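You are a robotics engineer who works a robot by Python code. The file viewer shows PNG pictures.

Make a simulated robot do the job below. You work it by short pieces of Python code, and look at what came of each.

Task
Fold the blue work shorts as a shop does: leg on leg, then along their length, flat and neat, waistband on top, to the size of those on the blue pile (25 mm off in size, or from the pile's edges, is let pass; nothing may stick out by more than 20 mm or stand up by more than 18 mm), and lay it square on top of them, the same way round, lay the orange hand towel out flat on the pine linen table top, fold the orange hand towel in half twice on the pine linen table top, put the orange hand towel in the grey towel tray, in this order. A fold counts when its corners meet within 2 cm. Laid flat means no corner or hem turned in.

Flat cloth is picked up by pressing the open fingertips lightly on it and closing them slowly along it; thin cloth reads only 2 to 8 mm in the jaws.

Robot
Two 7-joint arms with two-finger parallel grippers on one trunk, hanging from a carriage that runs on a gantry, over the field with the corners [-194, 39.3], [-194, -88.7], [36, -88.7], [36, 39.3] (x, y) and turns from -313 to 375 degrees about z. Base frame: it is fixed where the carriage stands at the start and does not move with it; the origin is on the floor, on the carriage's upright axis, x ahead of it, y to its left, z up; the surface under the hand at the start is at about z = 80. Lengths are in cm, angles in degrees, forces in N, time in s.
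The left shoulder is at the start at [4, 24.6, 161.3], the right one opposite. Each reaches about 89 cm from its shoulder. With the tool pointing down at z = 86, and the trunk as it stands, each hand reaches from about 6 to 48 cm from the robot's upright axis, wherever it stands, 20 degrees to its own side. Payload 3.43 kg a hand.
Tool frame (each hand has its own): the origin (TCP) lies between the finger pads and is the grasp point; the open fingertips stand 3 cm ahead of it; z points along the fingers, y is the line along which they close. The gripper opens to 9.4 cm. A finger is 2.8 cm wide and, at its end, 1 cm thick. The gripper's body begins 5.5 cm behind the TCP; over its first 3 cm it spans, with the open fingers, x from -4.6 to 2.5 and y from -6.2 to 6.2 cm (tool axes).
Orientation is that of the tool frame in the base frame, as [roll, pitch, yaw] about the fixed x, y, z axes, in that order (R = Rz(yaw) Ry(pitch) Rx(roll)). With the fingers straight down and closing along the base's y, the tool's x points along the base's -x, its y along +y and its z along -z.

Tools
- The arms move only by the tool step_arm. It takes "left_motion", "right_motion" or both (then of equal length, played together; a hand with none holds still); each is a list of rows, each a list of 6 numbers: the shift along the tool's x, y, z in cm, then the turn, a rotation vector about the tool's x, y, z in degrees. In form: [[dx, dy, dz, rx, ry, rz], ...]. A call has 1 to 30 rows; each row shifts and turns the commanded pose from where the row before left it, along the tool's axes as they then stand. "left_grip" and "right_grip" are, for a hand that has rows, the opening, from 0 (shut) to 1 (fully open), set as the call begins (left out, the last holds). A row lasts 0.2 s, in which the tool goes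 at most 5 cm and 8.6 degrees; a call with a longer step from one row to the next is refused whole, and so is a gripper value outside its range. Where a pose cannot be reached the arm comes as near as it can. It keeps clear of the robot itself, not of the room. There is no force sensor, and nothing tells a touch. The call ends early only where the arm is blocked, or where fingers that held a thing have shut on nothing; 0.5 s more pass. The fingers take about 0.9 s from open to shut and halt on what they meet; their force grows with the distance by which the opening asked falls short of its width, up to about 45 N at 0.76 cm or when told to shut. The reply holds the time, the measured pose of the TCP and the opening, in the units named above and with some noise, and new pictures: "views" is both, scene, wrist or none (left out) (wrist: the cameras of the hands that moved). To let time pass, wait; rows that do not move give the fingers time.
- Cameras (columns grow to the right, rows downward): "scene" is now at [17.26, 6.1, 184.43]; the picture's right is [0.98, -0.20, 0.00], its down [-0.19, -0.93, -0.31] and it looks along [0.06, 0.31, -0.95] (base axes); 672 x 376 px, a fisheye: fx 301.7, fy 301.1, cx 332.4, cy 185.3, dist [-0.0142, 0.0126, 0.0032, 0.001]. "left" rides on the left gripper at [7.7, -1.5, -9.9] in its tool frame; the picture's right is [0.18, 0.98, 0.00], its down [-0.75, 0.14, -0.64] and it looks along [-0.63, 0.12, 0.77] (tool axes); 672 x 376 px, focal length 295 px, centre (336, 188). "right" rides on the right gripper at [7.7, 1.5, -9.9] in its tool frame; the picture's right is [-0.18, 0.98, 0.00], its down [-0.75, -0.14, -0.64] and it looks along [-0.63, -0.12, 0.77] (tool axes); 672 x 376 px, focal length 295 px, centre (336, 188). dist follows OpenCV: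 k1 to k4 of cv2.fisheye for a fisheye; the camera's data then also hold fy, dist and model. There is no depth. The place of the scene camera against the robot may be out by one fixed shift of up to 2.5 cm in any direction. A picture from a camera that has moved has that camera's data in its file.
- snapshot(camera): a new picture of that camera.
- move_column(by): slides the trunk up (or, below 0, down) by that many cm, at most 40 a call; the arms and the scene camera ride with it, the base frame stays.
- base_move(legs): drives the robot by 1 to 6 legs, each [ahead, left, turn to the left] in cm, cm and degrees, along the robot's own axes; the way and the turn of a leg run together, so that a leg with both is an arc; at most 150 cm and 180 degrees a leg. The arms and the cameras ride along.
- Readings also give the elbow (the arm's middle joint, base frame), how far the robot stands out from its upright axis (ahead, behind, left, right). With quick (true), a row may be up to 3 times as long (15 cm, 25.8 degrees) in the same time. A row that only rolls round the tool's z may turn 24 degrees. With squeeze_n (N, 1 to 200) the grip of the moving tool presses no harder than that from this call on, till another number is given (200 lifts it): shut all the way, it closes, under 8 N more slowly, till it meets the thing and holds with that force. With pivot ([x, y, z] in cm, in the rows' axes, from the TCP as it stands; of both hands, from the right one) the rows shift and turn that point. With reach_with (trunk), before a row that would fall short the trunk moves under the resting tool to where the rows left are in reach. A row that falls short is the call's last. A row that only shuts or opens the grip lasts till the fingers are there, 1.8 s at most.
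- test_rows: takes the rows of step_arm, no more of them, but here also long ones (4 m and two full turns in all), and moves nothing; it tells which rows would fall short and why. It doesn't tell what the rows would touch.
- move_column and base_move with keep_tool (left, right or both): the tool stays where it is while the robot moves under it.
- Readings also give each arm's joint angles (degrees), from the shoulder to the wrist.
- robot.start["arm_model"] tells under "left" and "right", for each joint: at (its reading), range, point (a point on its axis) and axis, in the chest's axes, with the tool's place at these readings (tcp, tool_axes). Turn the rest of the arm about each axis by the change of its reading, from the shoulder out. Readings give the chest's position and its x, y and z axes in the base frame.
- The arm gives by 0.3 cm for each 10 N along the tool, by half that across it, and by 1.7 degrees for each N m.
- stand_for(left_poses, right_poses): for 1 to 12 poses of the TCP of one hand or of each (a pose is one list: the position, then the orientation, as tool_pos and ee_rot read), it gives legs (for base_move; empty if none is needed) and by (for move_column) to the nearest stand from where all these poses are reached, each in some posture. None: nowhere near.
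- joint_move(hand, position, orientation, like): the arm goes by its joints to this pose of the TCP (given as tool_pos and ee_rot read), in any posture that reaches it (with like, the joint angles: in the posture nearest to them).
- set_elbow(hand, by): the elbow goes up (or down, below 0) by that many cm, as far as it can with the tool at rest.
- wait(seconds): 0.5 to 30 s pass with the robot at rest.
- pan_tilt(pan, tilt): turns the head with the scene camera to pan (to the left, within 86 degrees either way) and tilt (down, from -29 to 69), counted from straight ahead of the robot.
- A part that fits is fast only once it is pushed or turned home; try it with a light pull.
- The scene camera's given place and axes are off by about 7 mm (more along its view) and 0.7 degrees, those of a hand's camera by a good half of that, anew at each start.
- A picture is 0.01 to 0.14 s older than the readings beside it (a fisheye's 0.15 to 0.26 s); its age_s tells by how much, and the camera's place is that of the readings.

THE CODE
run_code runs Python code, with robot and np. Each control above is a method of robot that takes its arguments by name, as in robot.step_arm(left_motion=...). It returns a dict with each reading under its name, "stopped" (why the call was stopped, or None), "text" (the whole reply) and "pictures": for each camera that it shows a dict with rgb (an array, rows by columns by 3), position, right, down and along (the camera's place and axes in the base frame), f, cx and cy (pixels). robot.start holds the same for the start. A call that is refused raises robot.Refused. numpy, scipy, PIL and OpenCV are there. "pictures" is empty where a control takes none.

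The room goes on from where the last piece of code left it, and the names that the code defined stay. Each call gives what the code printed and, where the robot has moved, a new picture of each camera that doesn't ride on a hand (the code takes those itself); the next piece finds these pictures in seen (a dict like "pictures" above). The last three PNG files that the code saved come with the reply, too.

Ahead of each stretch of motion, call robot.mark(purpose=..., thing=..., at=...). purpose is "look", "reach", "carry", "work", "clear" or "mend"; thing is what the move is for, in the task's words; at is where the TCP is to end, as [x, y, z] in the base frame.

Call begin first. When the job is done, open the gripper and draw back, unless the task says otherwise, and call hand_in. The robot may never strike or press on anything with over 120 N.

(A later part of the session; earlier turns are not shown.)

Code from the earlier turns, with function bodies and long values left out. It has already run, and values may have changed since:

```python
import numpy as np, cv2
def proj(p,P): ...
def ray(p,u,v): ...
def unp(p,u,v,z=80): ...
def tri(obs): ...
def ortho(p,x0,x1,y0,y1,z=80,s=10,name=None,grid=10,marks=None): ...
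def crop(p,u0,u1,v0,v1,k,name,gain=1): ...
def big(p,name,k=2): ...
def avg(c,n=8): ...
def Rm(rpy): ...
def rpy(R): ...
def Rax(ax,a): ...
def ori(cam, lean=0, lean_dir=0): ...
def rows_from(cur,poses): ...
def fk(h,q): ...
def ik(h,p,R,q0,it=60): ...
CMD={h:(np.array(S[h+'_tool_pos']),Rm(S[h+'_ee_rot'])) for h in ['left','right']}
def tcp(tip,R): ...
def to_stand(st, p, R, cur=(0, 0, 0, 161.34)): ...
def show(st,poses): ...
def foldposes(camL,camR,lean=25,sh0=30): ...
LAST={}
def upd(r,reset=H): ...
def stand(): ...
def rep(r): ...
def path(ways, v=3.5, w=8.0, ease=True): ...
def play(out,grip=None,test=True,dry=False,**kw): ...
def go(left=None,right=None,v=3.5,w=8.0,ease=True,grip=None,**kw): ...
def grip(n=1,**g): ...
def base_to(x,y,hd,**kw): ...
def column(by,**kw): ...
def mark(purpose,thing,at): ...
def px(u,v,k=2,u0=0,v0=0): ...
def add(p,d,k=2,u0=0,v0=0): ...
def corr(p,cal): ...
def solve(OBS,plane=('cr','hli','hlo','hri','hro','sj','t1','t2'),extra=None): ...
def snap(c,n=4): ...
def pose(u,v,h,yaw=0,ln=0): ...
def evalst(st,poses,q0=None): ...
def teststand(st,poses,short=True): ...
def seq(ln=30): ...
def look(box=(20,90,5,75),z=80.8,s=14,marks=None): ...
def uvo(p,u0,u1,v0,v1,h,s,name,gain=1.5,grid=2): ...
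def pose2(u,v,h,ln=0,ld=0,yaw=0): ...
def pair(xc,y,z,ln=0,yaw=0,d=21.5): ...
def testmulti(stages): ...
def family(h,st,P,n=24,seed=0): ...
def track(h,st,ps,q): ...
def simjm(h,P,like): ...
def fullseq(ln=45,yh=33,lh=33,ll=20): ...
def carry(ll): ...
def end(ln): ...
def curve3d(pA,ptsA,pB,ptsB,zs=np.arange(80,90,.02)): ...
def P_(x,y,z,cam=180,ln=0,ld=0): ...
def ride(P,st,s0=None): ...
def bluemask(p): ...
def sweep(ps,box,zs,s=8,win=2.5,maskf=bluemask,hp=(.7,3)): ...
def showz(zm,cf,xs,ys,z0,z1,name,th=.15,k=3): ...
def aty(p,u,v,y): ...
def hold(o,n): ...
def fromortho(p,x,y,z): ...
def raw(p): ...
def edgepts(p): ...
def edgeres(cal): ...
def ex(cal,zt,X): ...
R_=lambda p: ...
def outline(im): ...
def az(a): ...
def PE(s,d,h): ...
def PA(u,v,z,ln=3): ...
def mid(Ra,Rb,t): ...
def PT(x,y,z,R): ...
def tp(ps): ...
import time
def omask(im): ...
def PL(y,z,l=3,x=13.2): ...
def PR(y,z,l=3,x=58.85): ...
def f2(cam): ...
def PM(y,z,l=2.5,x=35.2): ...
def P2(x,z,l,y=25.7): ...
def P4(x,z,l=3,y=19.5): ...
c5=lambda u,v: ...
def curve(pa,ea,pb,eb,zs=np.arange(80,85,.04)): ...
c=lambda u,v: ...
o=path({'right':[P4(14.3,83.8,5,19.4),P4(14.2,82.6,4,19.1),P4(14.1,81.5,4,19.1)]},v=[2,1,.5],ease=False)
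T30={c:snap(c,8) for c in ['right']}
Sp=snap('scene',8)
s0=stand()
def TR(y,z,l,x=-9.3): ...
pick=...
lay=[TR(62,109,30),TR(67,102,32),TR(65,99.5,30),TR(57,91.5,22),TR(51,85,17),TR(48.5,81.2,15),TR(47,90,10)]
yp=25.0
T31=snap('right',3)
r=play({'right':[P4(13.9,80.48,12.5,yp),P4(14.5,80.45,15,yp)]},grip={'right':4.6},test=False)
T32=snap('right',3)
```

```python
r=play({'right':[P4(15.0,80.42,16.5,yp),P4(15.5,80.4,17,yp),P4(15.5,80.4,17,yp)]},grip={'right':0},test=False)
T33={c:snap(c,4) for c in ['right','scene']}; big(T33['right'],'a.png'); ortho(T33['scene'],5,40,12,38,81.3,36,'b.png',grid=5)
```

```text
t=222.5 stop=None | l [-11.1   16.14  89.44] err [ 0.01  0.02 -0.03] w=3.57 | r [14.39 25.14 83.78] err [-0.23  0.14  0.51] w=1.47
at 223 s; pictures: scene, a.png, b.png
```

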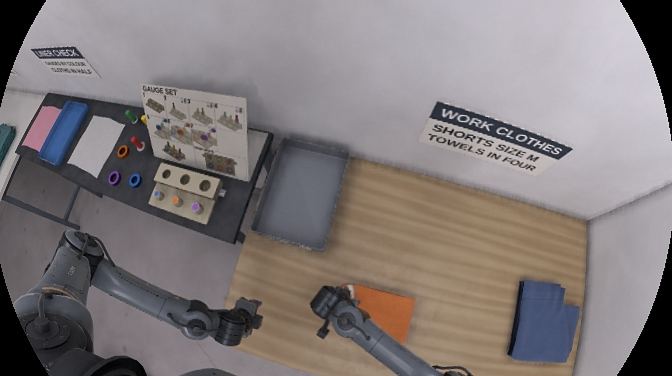

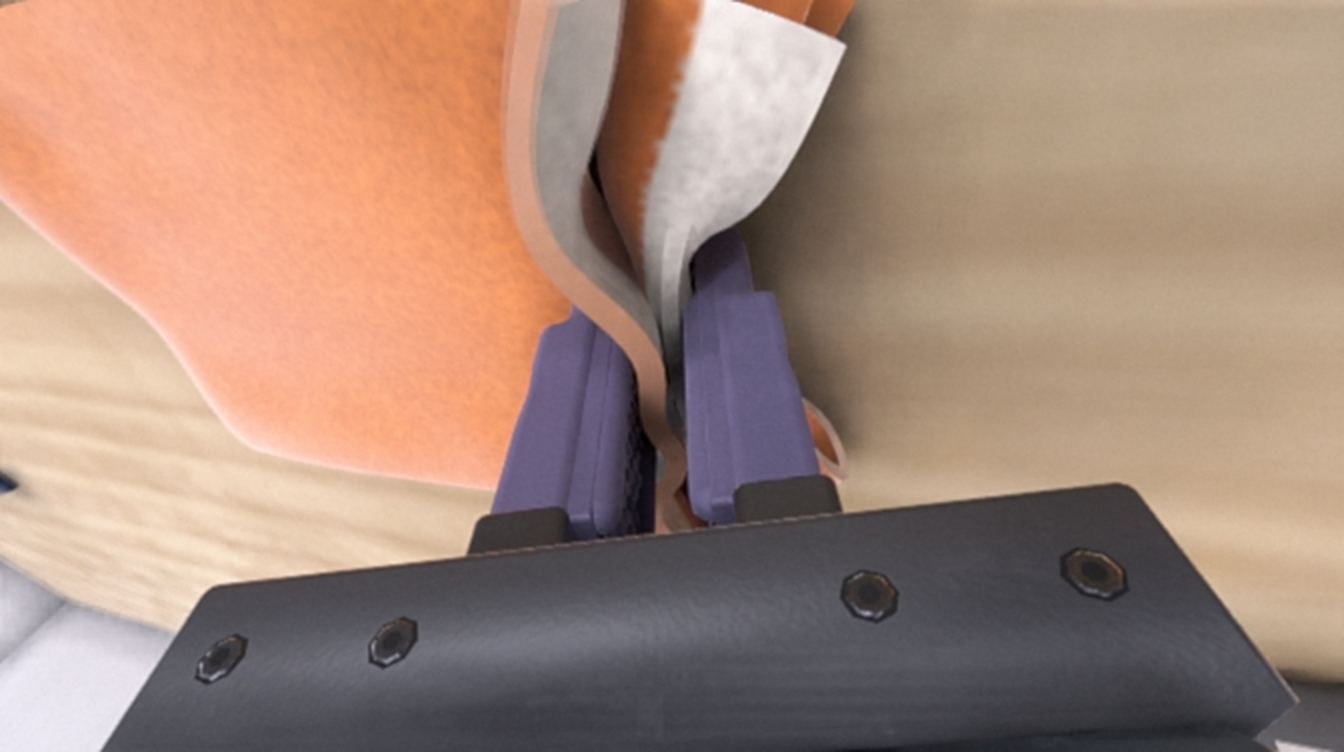

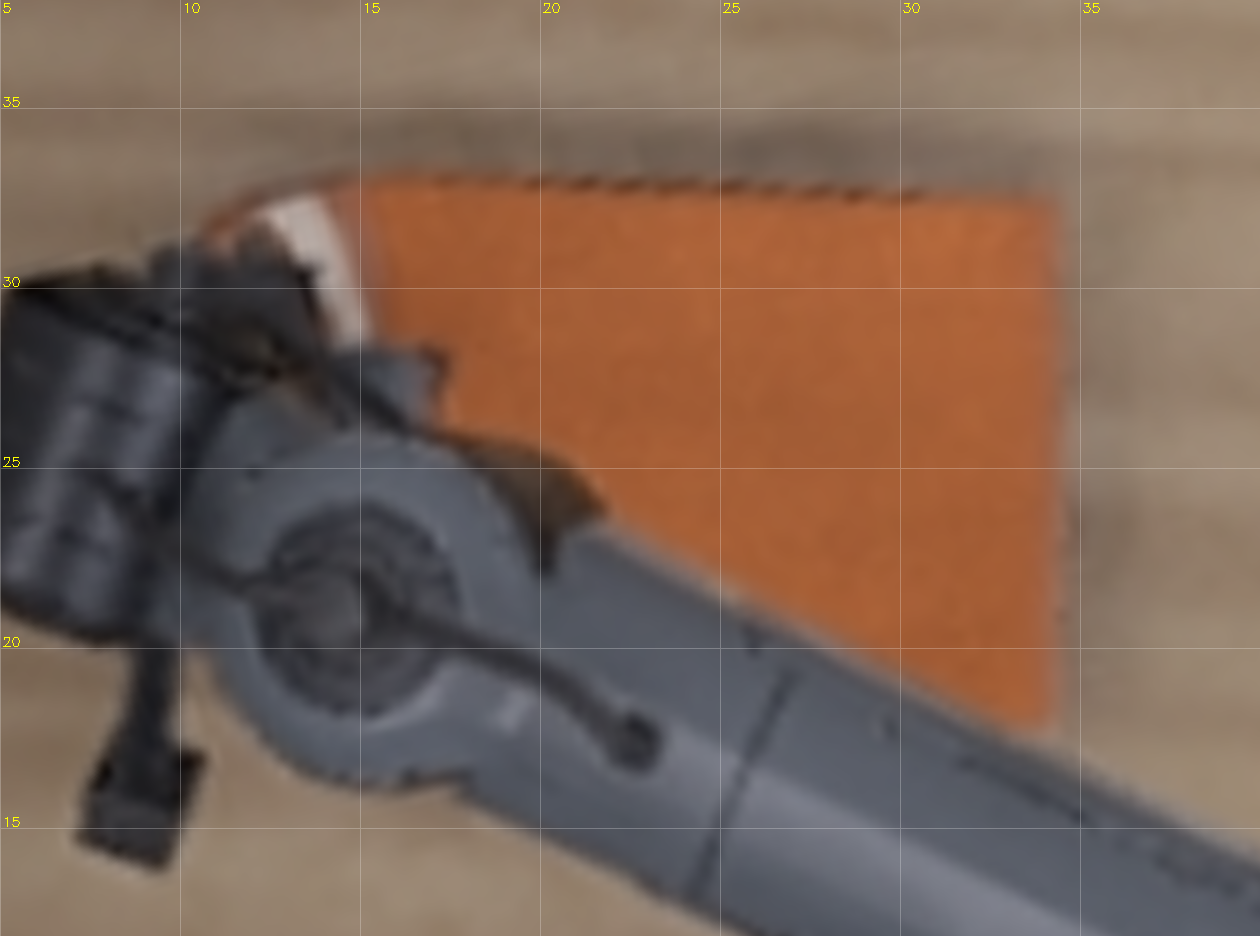

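```python
ps=[P4(16,83.5,17,25.1),P_(20,25.5,91,278,18,195),P_(23,28,101,300,24,220),P_(21,35,109.5,335,30,248)]
oc=path({'right':ps},v=[1.4,2.4,3,3],w=7)
play(oc,dry=True)
mark('carry','orange hand towel',TR(48.5,81.2,15,-8.8)[0])
n1=6
r=play({'right':oc['right'][:n1]})
T34={c:snap(c,2) for c in ['right','scene']}; big(T34['right'],'a.png'); ortho(T34['scene'],5,40,12,38,81.3,36,'b.png',grid=5)
```

```text
16 rows: every row is in reach
t=225.1 stop=None | l [-11.16  16.12  89.47] err [-0.05  0.    0.  ] w=3.57 | r [18.47 25.35 92.61] err [-0.04  0.13  0.04] w=1.24
at 225 s; pictures: scene, a.png, b.png
```

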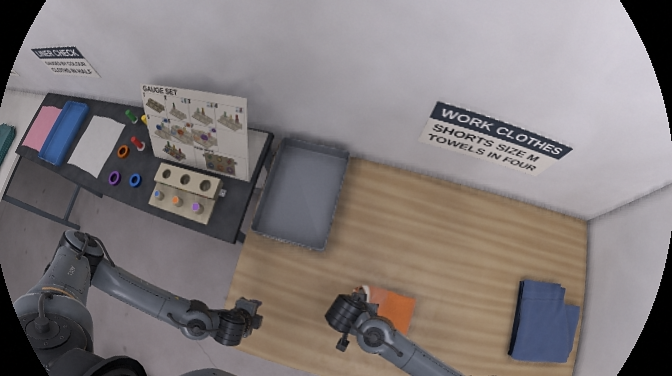

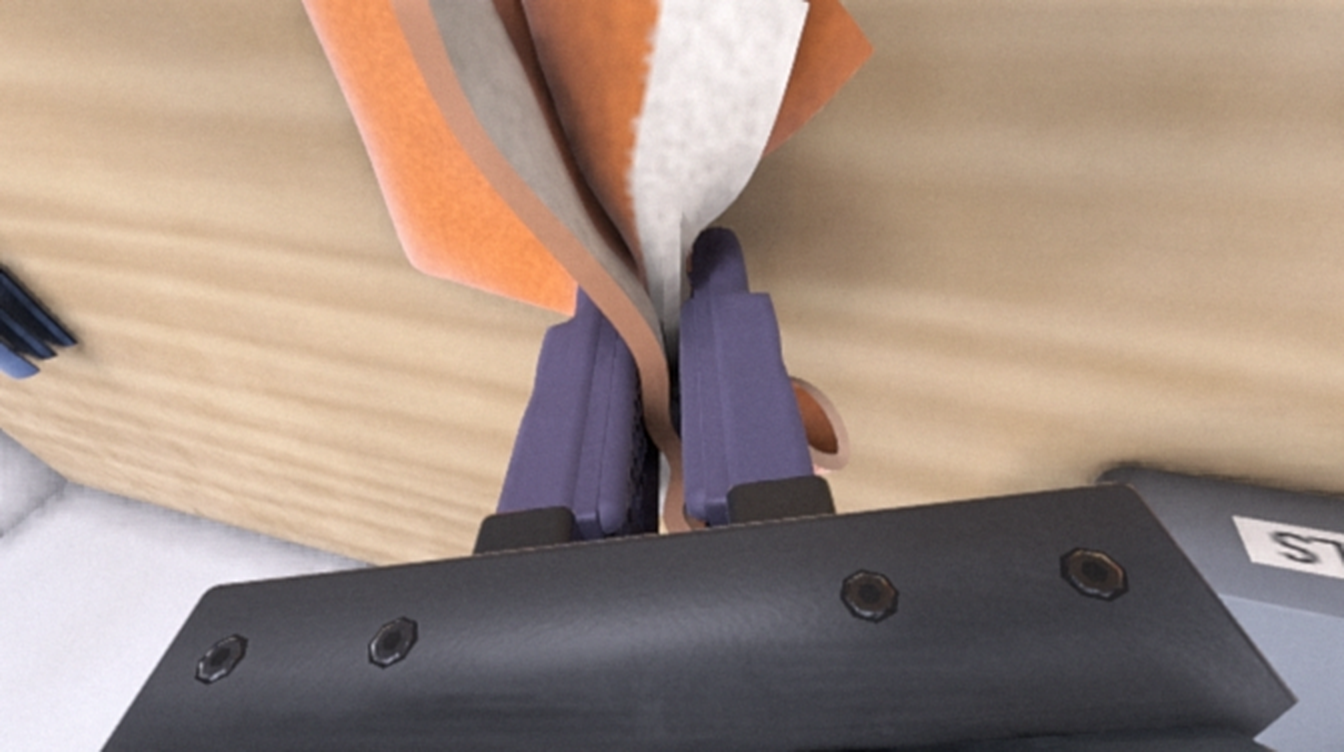

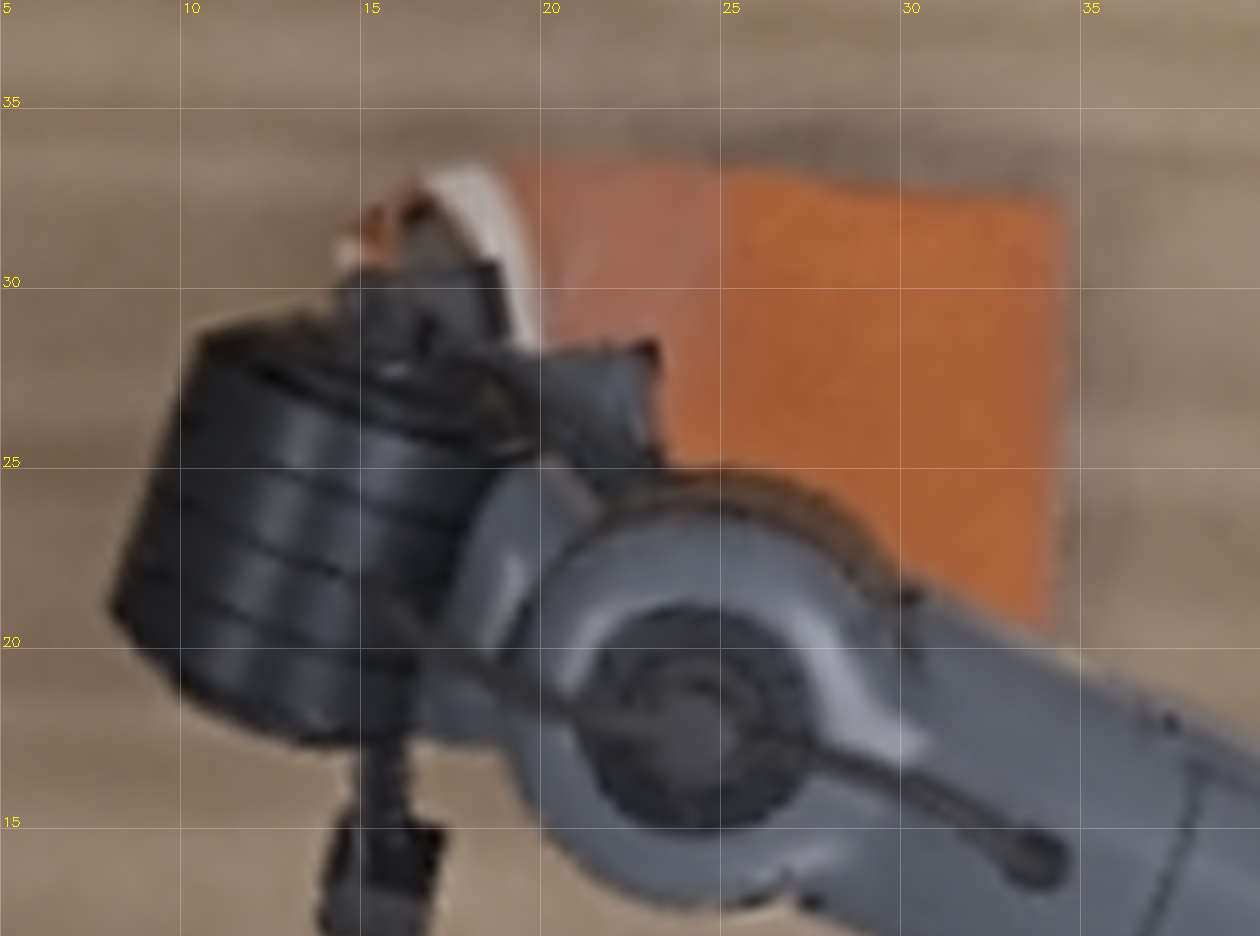

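```python
r=play({'right':oc['right'][n1:]})
print(LAST['right_joint angles'], ride(CMD['right'],(-4,24,113,152.9))[0].round(1))
T35={c:snap(c,1) for c in ['right']}; big(T35['right'],'b.png')
base_to(-4,24,113)
time.sleep(1.5)
T36={c:snap(c,2) for c in ['right','scene']}; big(T36['right'],'a.png'); big(T36['scene'],'c.png')
```

```text
t=227.8 stop=None | l [-11.14  16.11  89.46] err [-0.03 -0.01 -0.01] w=3.57 | r [ 20.43  33.71 112.11] err [-0.01  0.1   0.01] w=1.20
[9.6, 35.4, -62.5, 133.0, -23.4, -104.8, 23.5] [ -4.7  54.9 112.1]
t=230.8 stop=None | l [-26.82  26.76  89.46] err [0. 0. 0.] w=3.57 | r [ -4.55  55.26 112.09] err [0. 0. 0.] w=1.20
stand [ -3.8  24.3 113.  152.9]
at 233 s; pictures: scene, b.png, a.png, c.png
```

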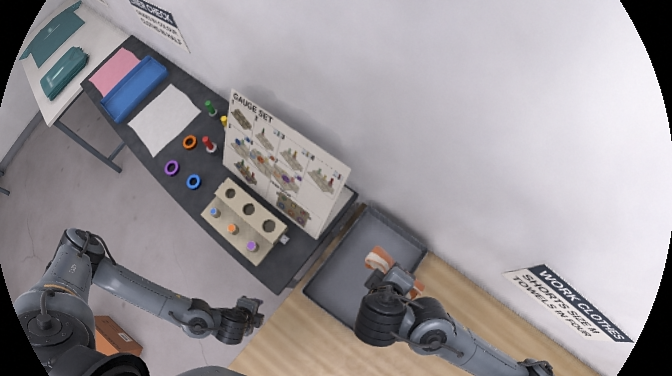

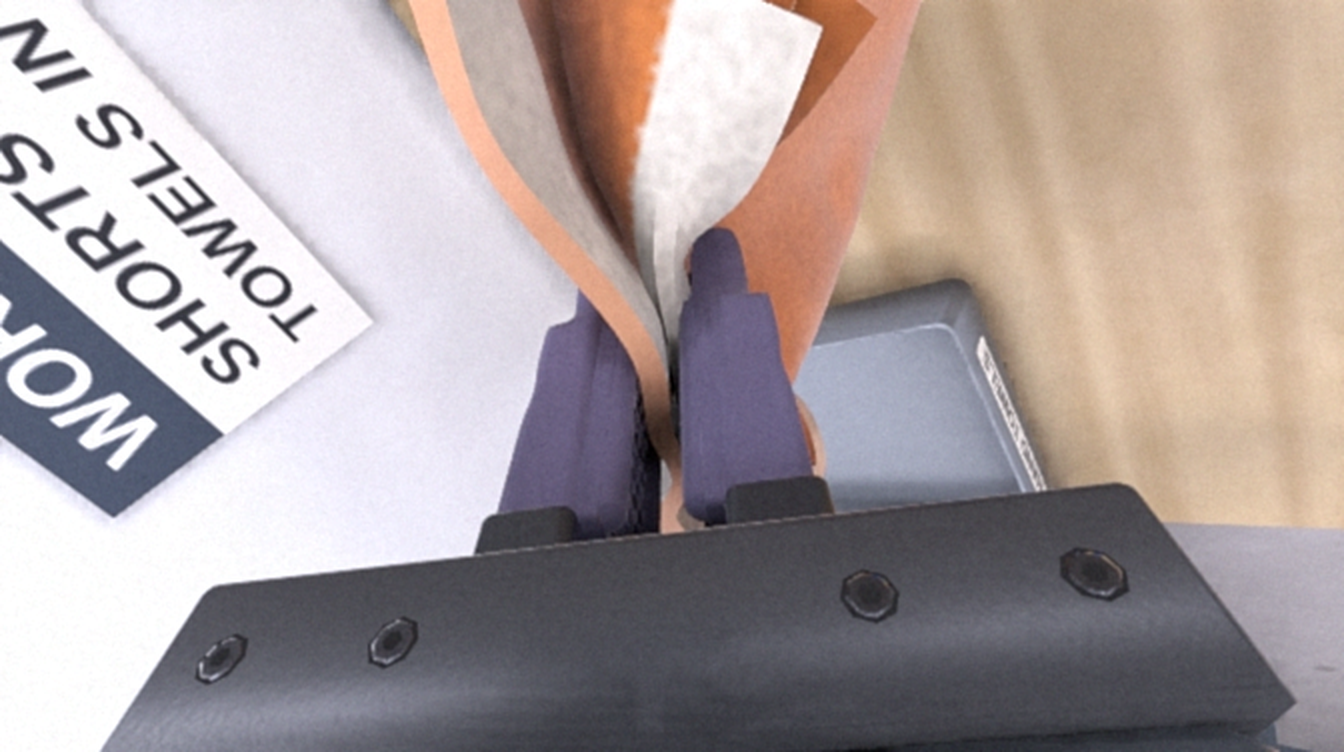

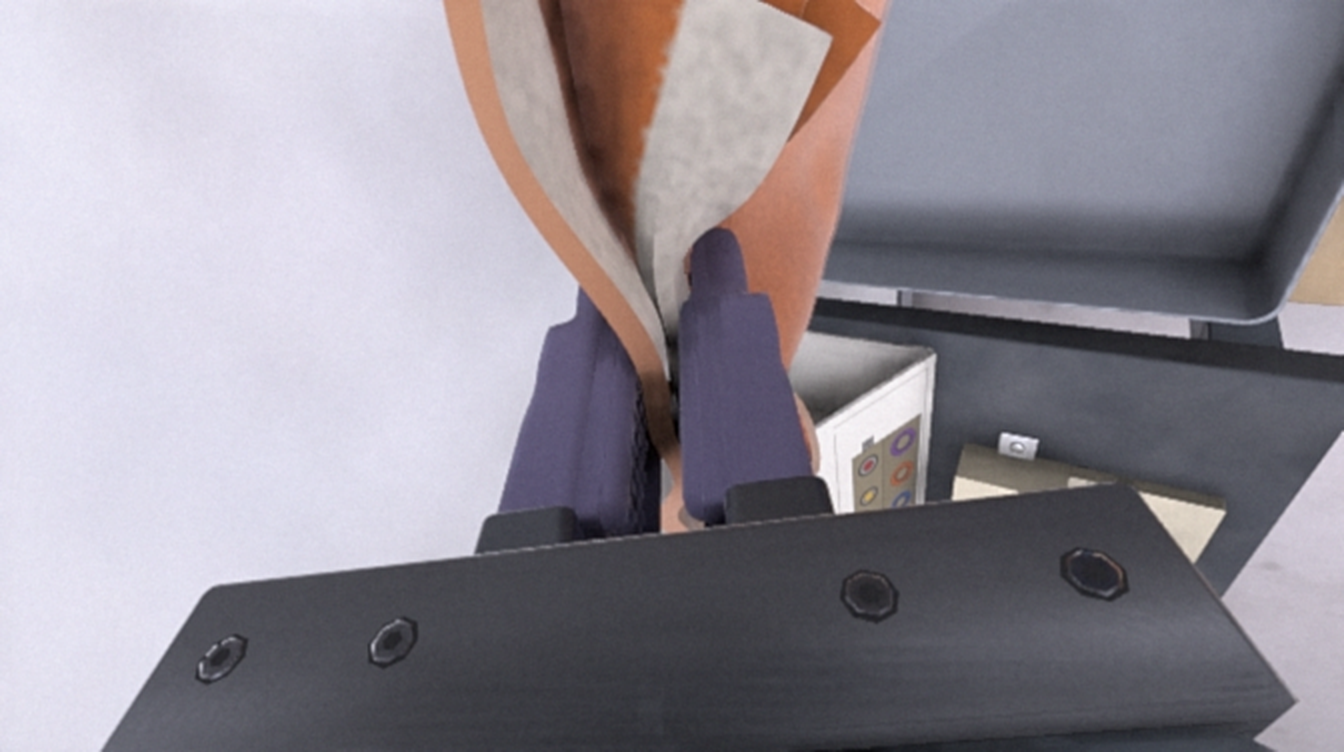

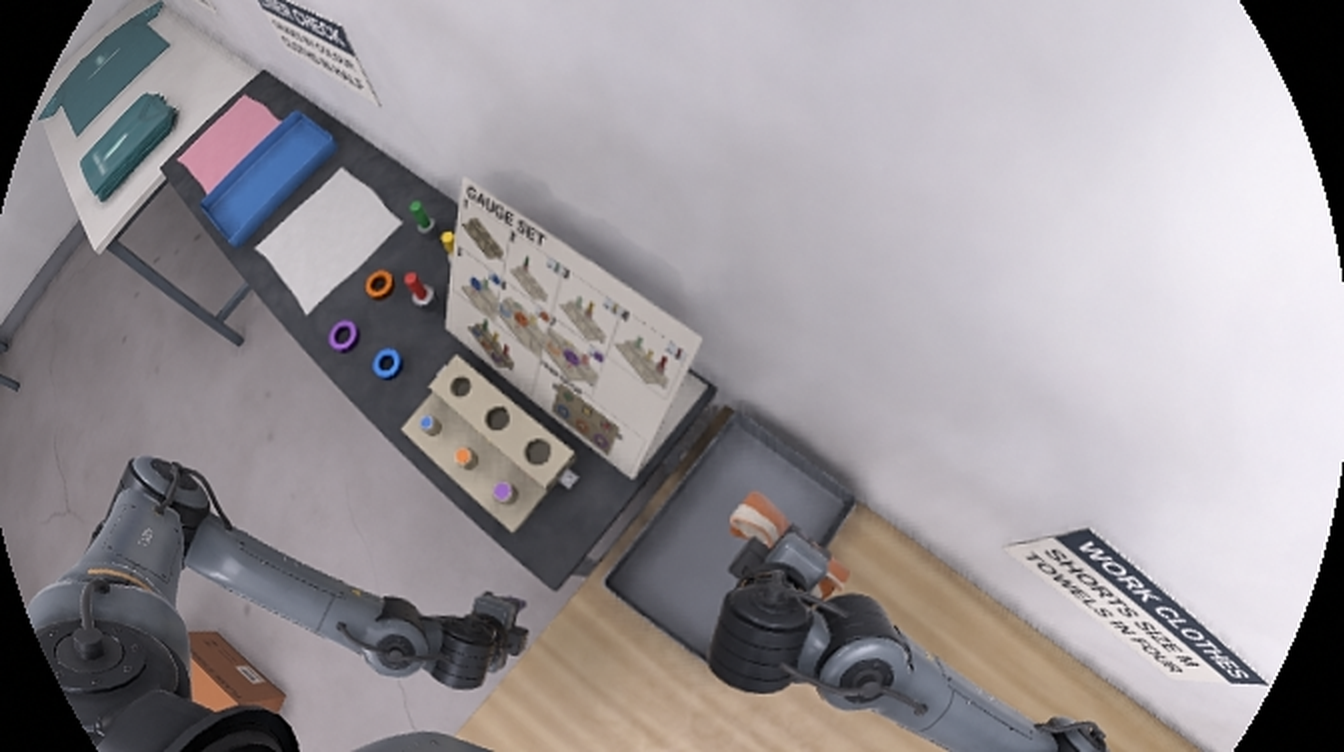

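```python
xt=-8.8
ps=[TR(62,107.5,28,xt),TR(65.3,103,25,xt),TR(64,99.5,24,xt),TR(57.5,92.3,22,xt),TR(52.5,86.3,20,xt),TR(49.8,83,20,xt)]
r=go(right=ps,v=[2.4,2,1.8,2.4,2.4,1.6],w=6)
time.sleep(.5)
T37={c:snap(c,4) for c in ['right','scene']}; big(T37['right'],'a.png'); ortho(T37['scene'],-28,10,35,78,81.5,24,'c.png',grid=5)
```

```text
t=236.8 stop=None | l [-26.84  26.84  89.46] err [-0.02  0.08  0.  ] w=3.57 | r [-8.88 48.84 85.85] err [-0.08  0.07  0.03] w=1.18
at 237 s; pictures: scene, a.png, c.png
```

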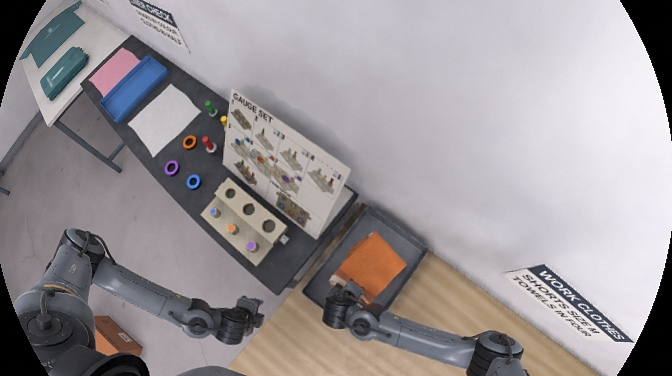

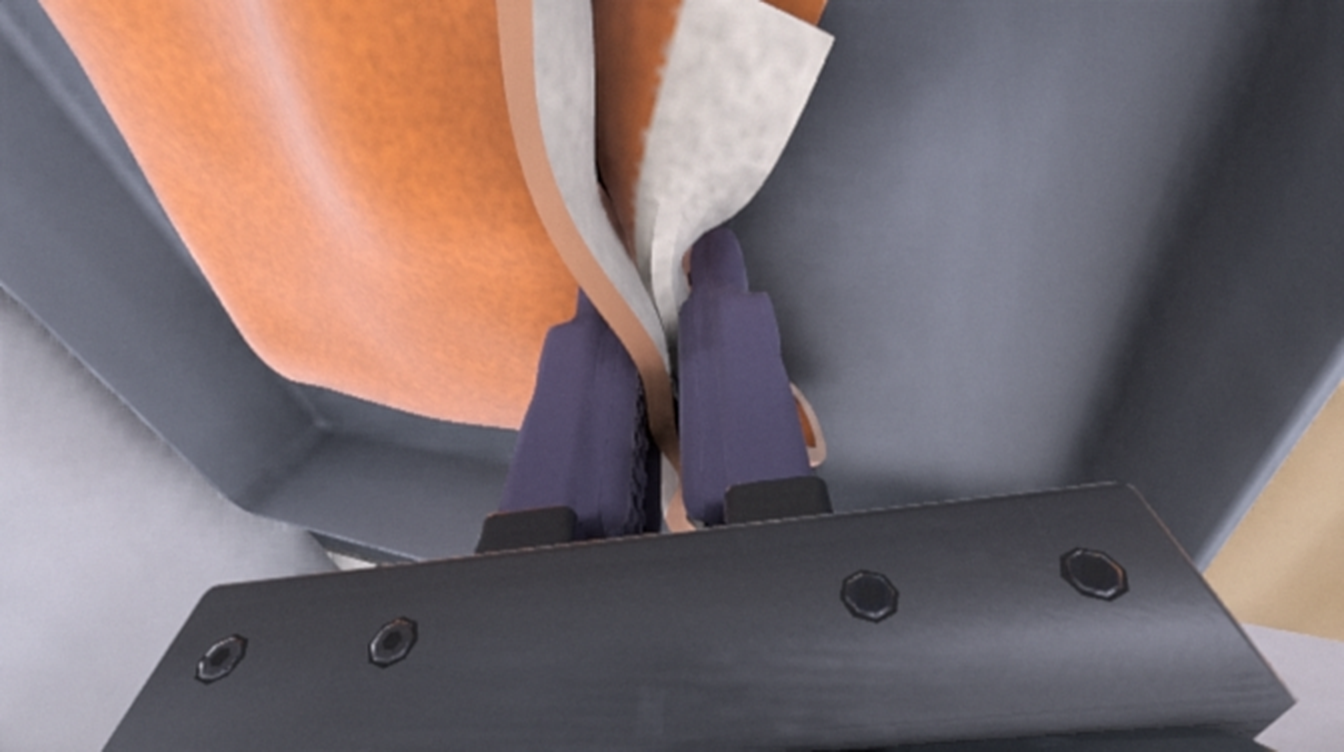

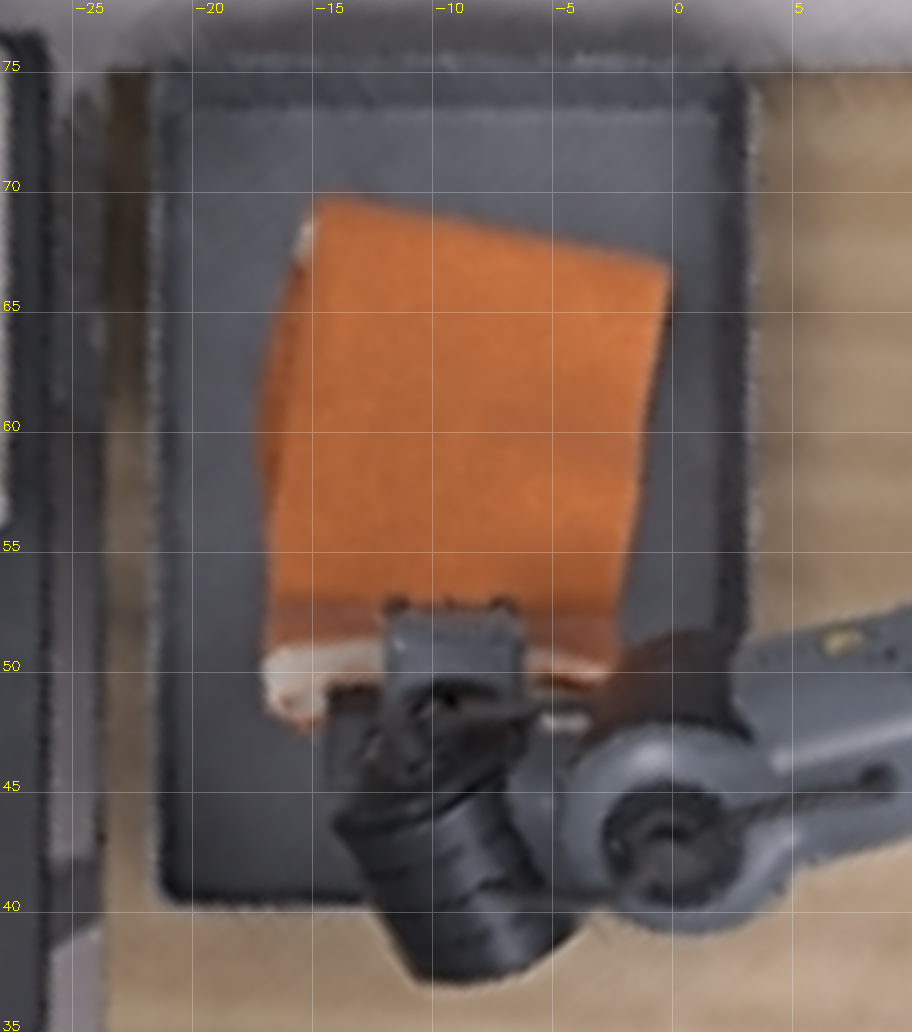

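```python
def TQ(y,z,l,x=-9.2,cam=353): return P_(x,y,z,cam,l,cam-90)
r=go(right=[TQ(48.8,82.3,16,-9.1,355),TQ(48.2,81.5,13)],v=.8,w=4,ease=False)
T38={c:snap(c,4) for c in ['right','scene']}; big(T38['right'],'a.png'); ortho(T38['scene'],-28,10,35,78,81.5,24,'c.png',grid=5)
```

```text
t=238.1 stop=None | l [-26.85  26.95  89.44] err [-0.03  0.19 -0.02] w=3.57 | r [-9.47 47.86 84.86] err [-0.19  0.33  0.44] w=1.20
at 238 s; pictures: scene, a.png, c.png
```

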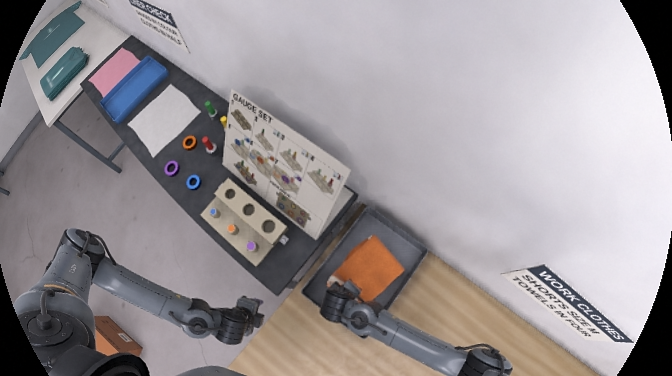

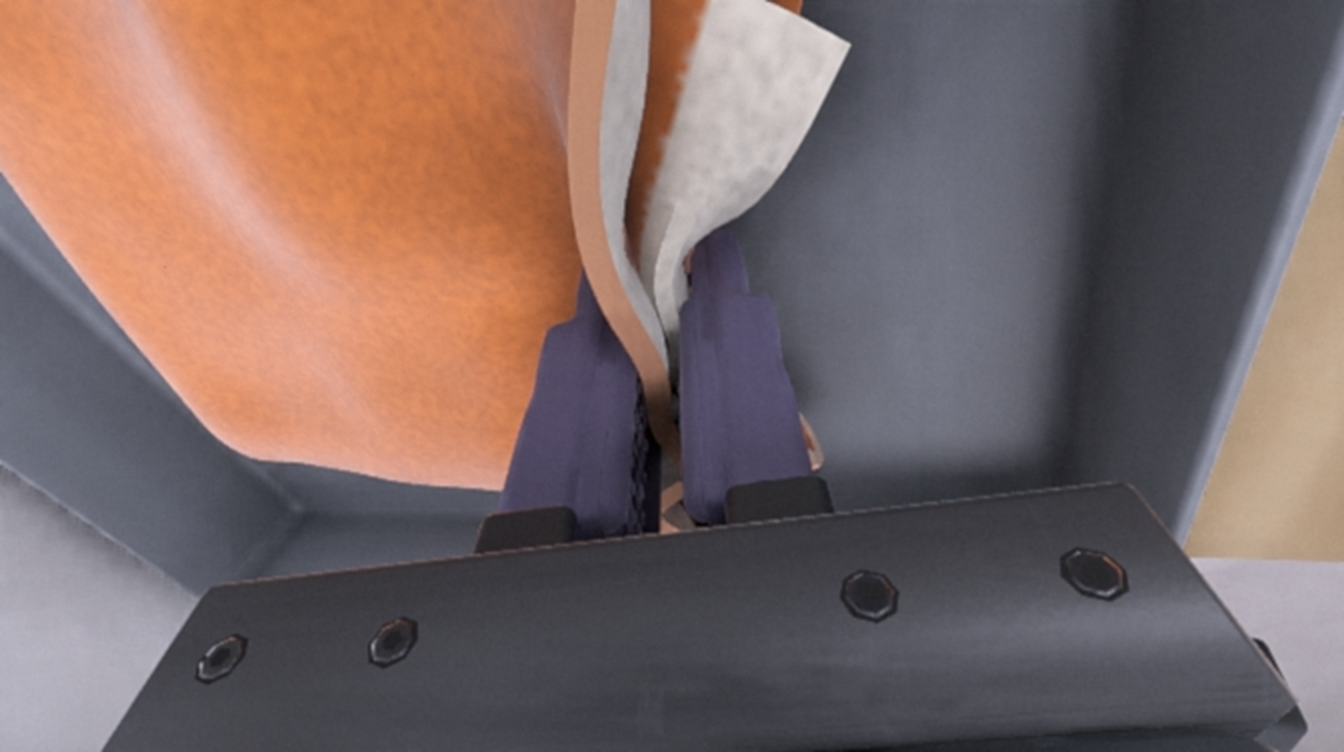

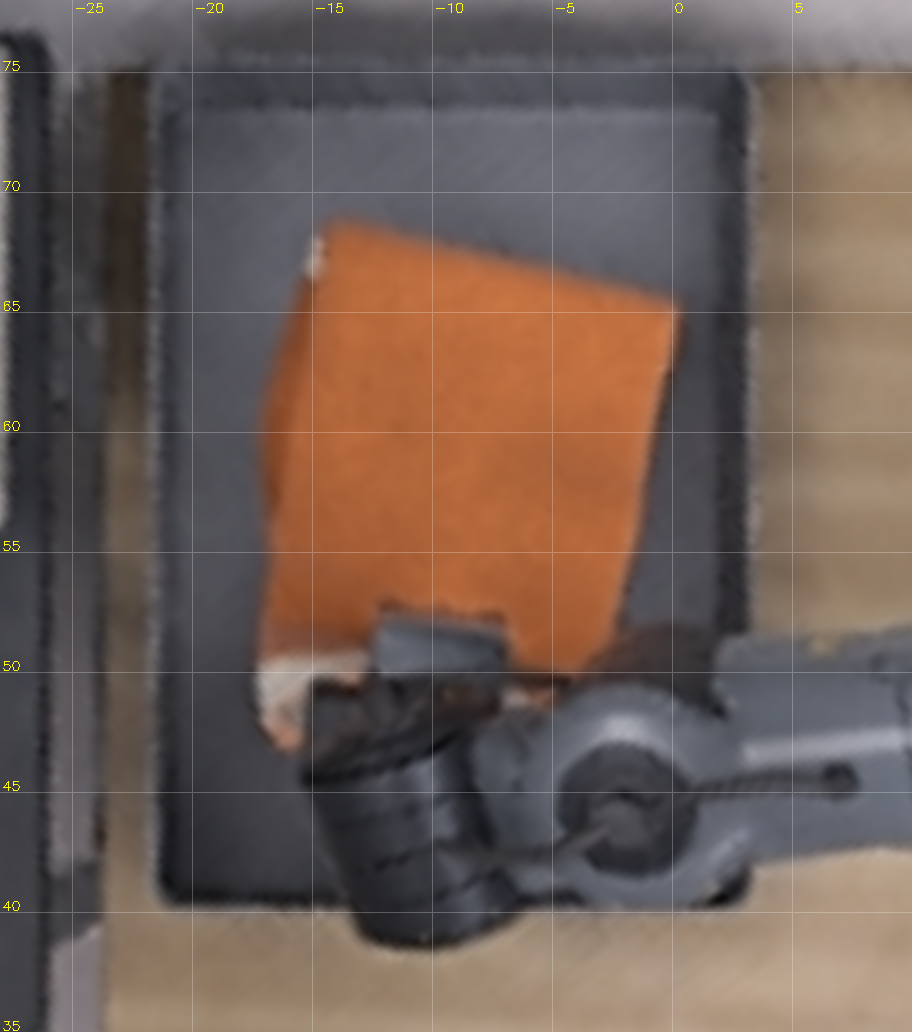

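```python
W=[(48.4,82.2,12),(48.4,82.7,11),(48.2,83.3,10),(47.5,84.2,9),(46.4,85.3,8),(45.5,86.6,7),(45,88,6),(45,89.5,5)]
Rr=[TQ(y,z,l,-9.2+(y-48.4)*.12) for y,z,l in W]
mark('clear','orange hand towel',Rr[-1][0])
r=play({'right':Rr},grip={'right':5.4})
time.sleep(1)
T39={c:snap(c,6) for c in ['right','scene']}; big(T39['right'],'a.png'); ortho(T39['scene'],-28,10,35,78,81.5,24,'c.png',grid=5)
```

```text
t=240.2 stop=None | l [-26.84  26.8   89.46] err [-0.02  0.04  0.  ] w=3.57 | r [-9.69 44.79 92.52] err [-0.05  0.05  0.03] w=5.38
at 240 s; pictures: scene, a.png, c.png
```

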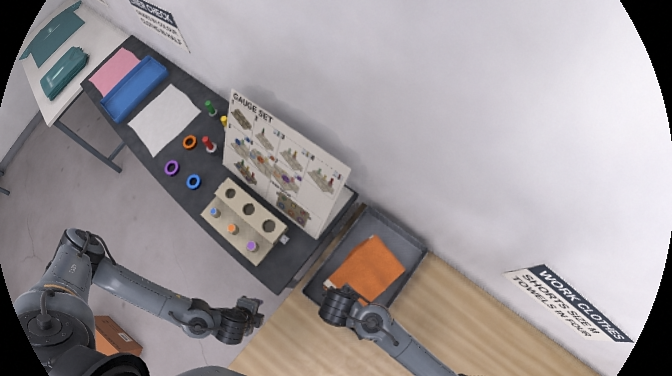

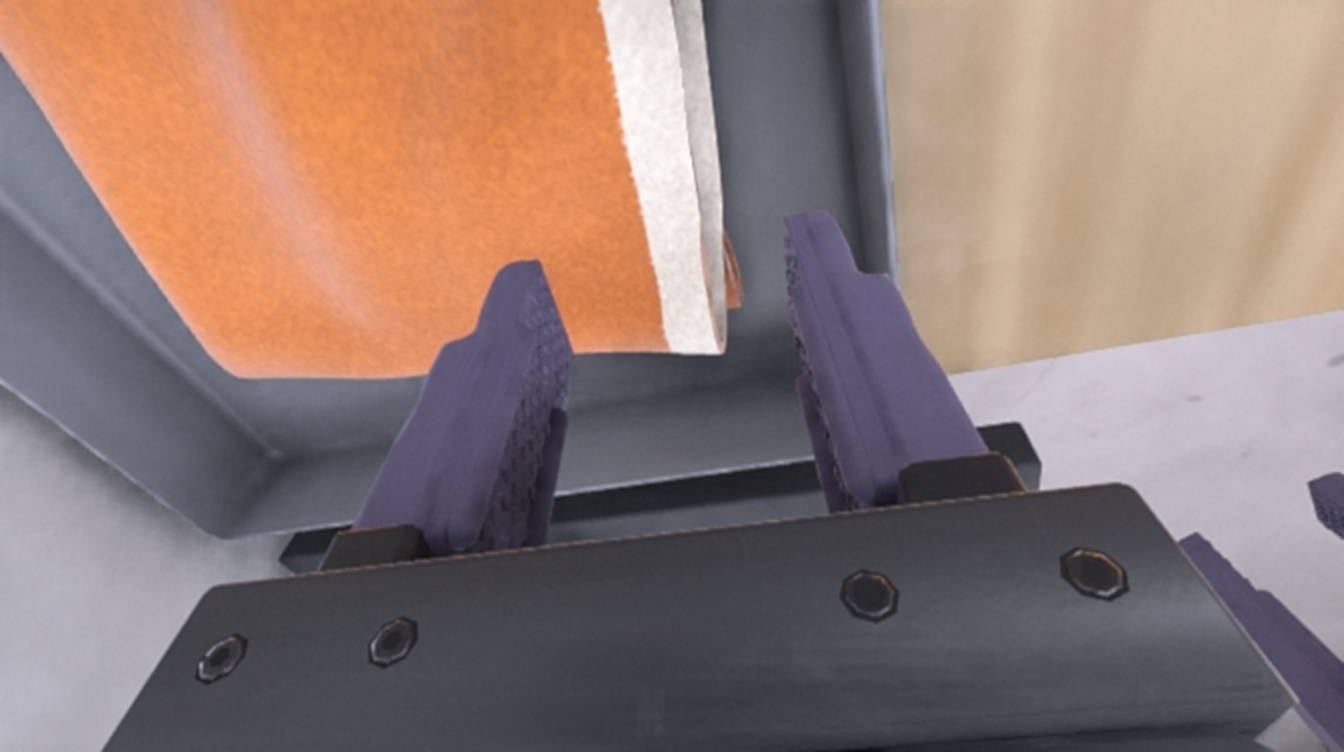

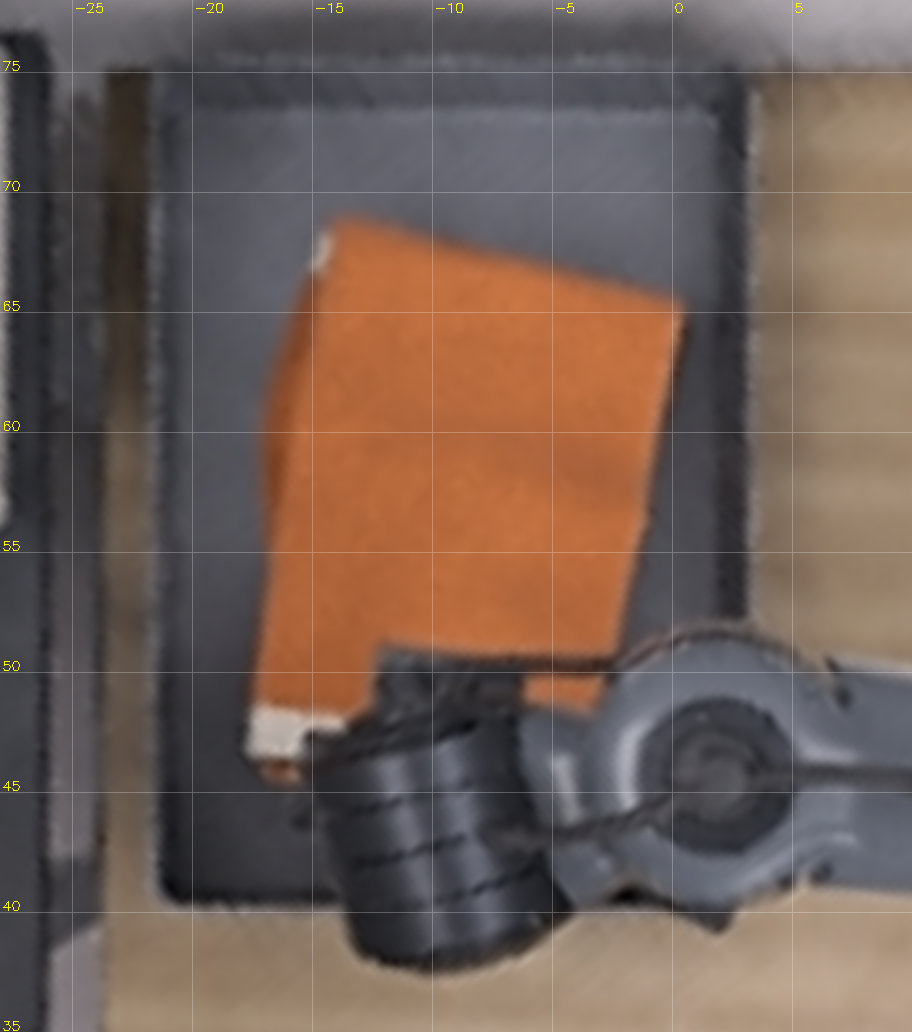

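```python
ps=[P_(-3,46,92,353,6,340),P_(5,48,92.5,353,12,353)]
mark('clear','orange hand towel',ps[-1][0])
T40a=None
r=go(right=ps[:1],v=3); T40a=snap('right',6)
r=go(right=ps[1:],v=3)
T40={c:snap(c,8) for c in ['right','scene']}; big(T40a,'a.png'); big(T40['right'],'b.png'); ortho(T40['scene'],-28,10,35,78,81.8,24,'c.png',grid=5)
```

```text
t=241.5 stop=None | l [-26.84  26.8   89.46] err [-0.02  0.04  0.  ] w=3.57 | r [-2.72 45.89 95.  ] err [-0.01 -0.    0.02] w=5.38
t=242.9 stop=None | l [-26.84  26.81  89.46] err [-0.02  0.05  0.  ] w=3.57 | r [ 5.53 47.99 95.48] err [-0.09  0.07  0.05] w=5.38
at 243 s; pictures: scene, a.png, b.png, c.png
```

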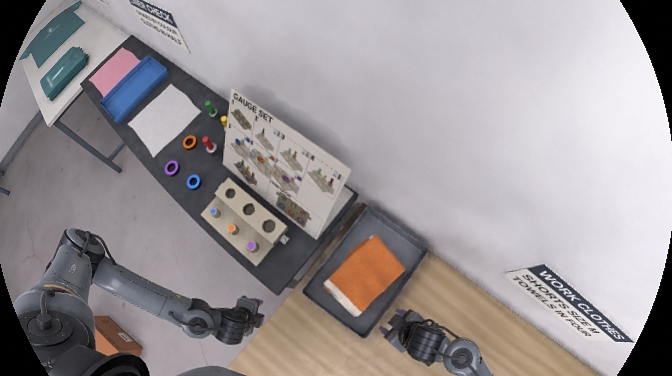

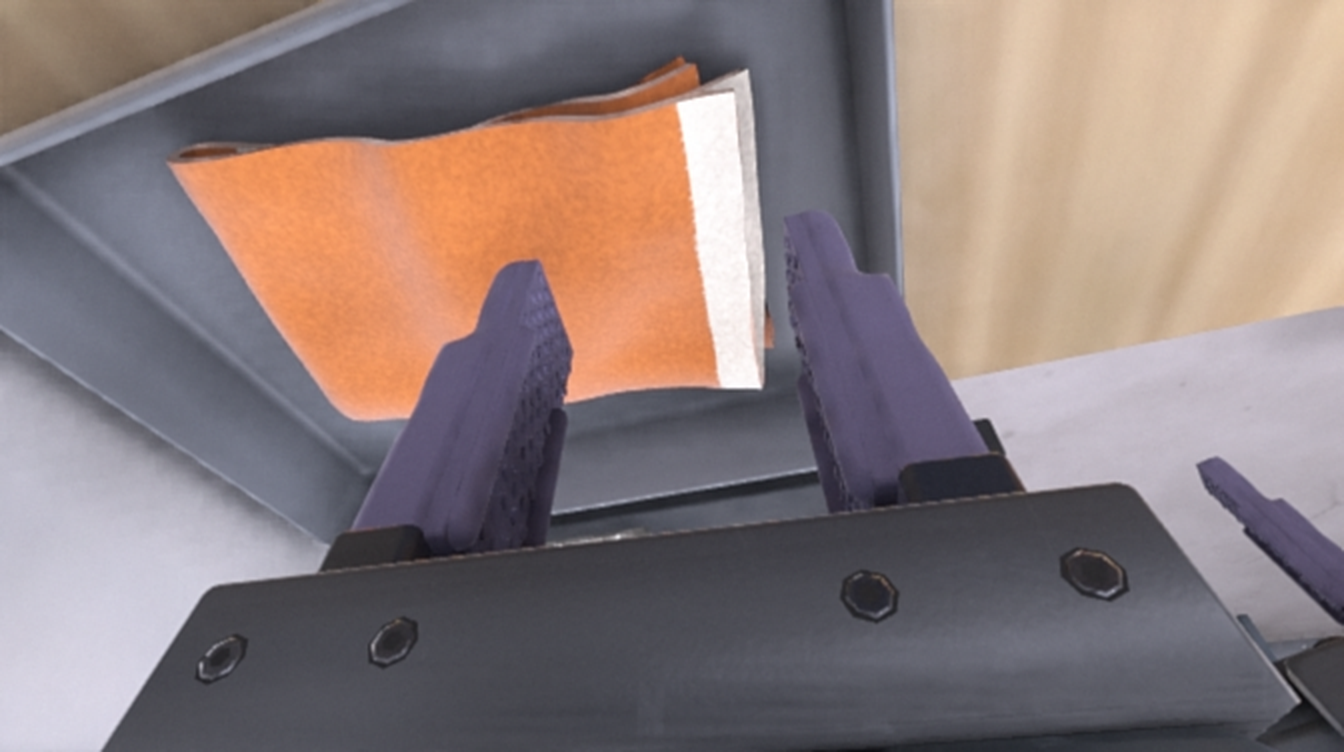

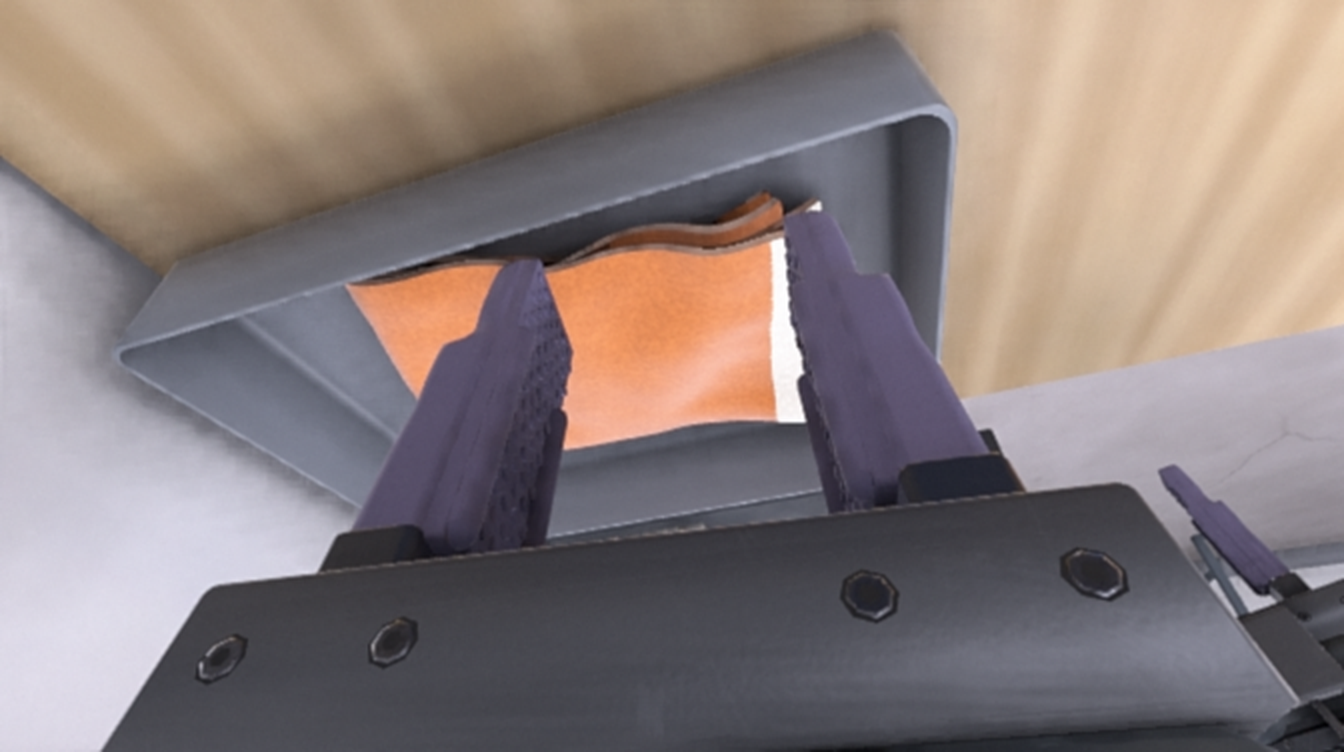

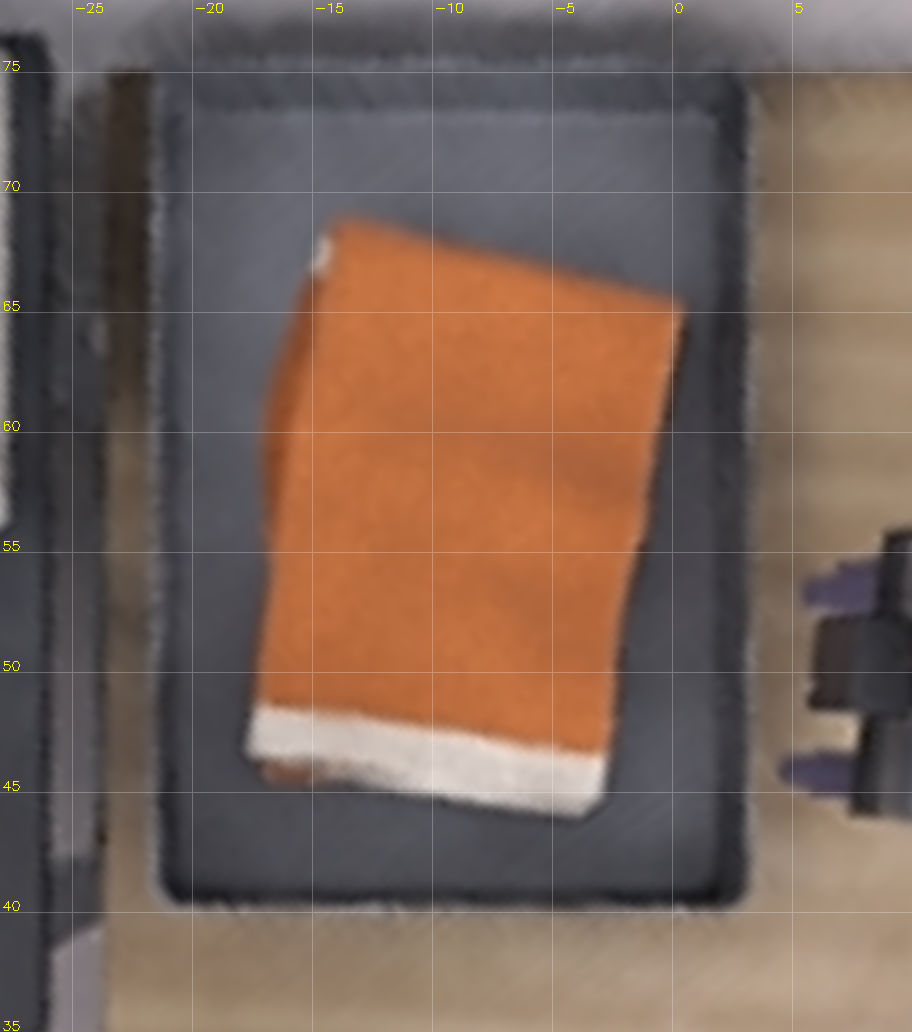

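```python
Ra,Rb=T40a,T40['right']
crop(Ra,240,400,15,95,8,'a.png',1.15); crop(Rb,260,430,80,150,8,'b.png',1.2); crop(Ra,70,270,50,110,7,'c.png',1.3)
```

```text
at 243 s; pictures: a.png, b.png, c.png
```

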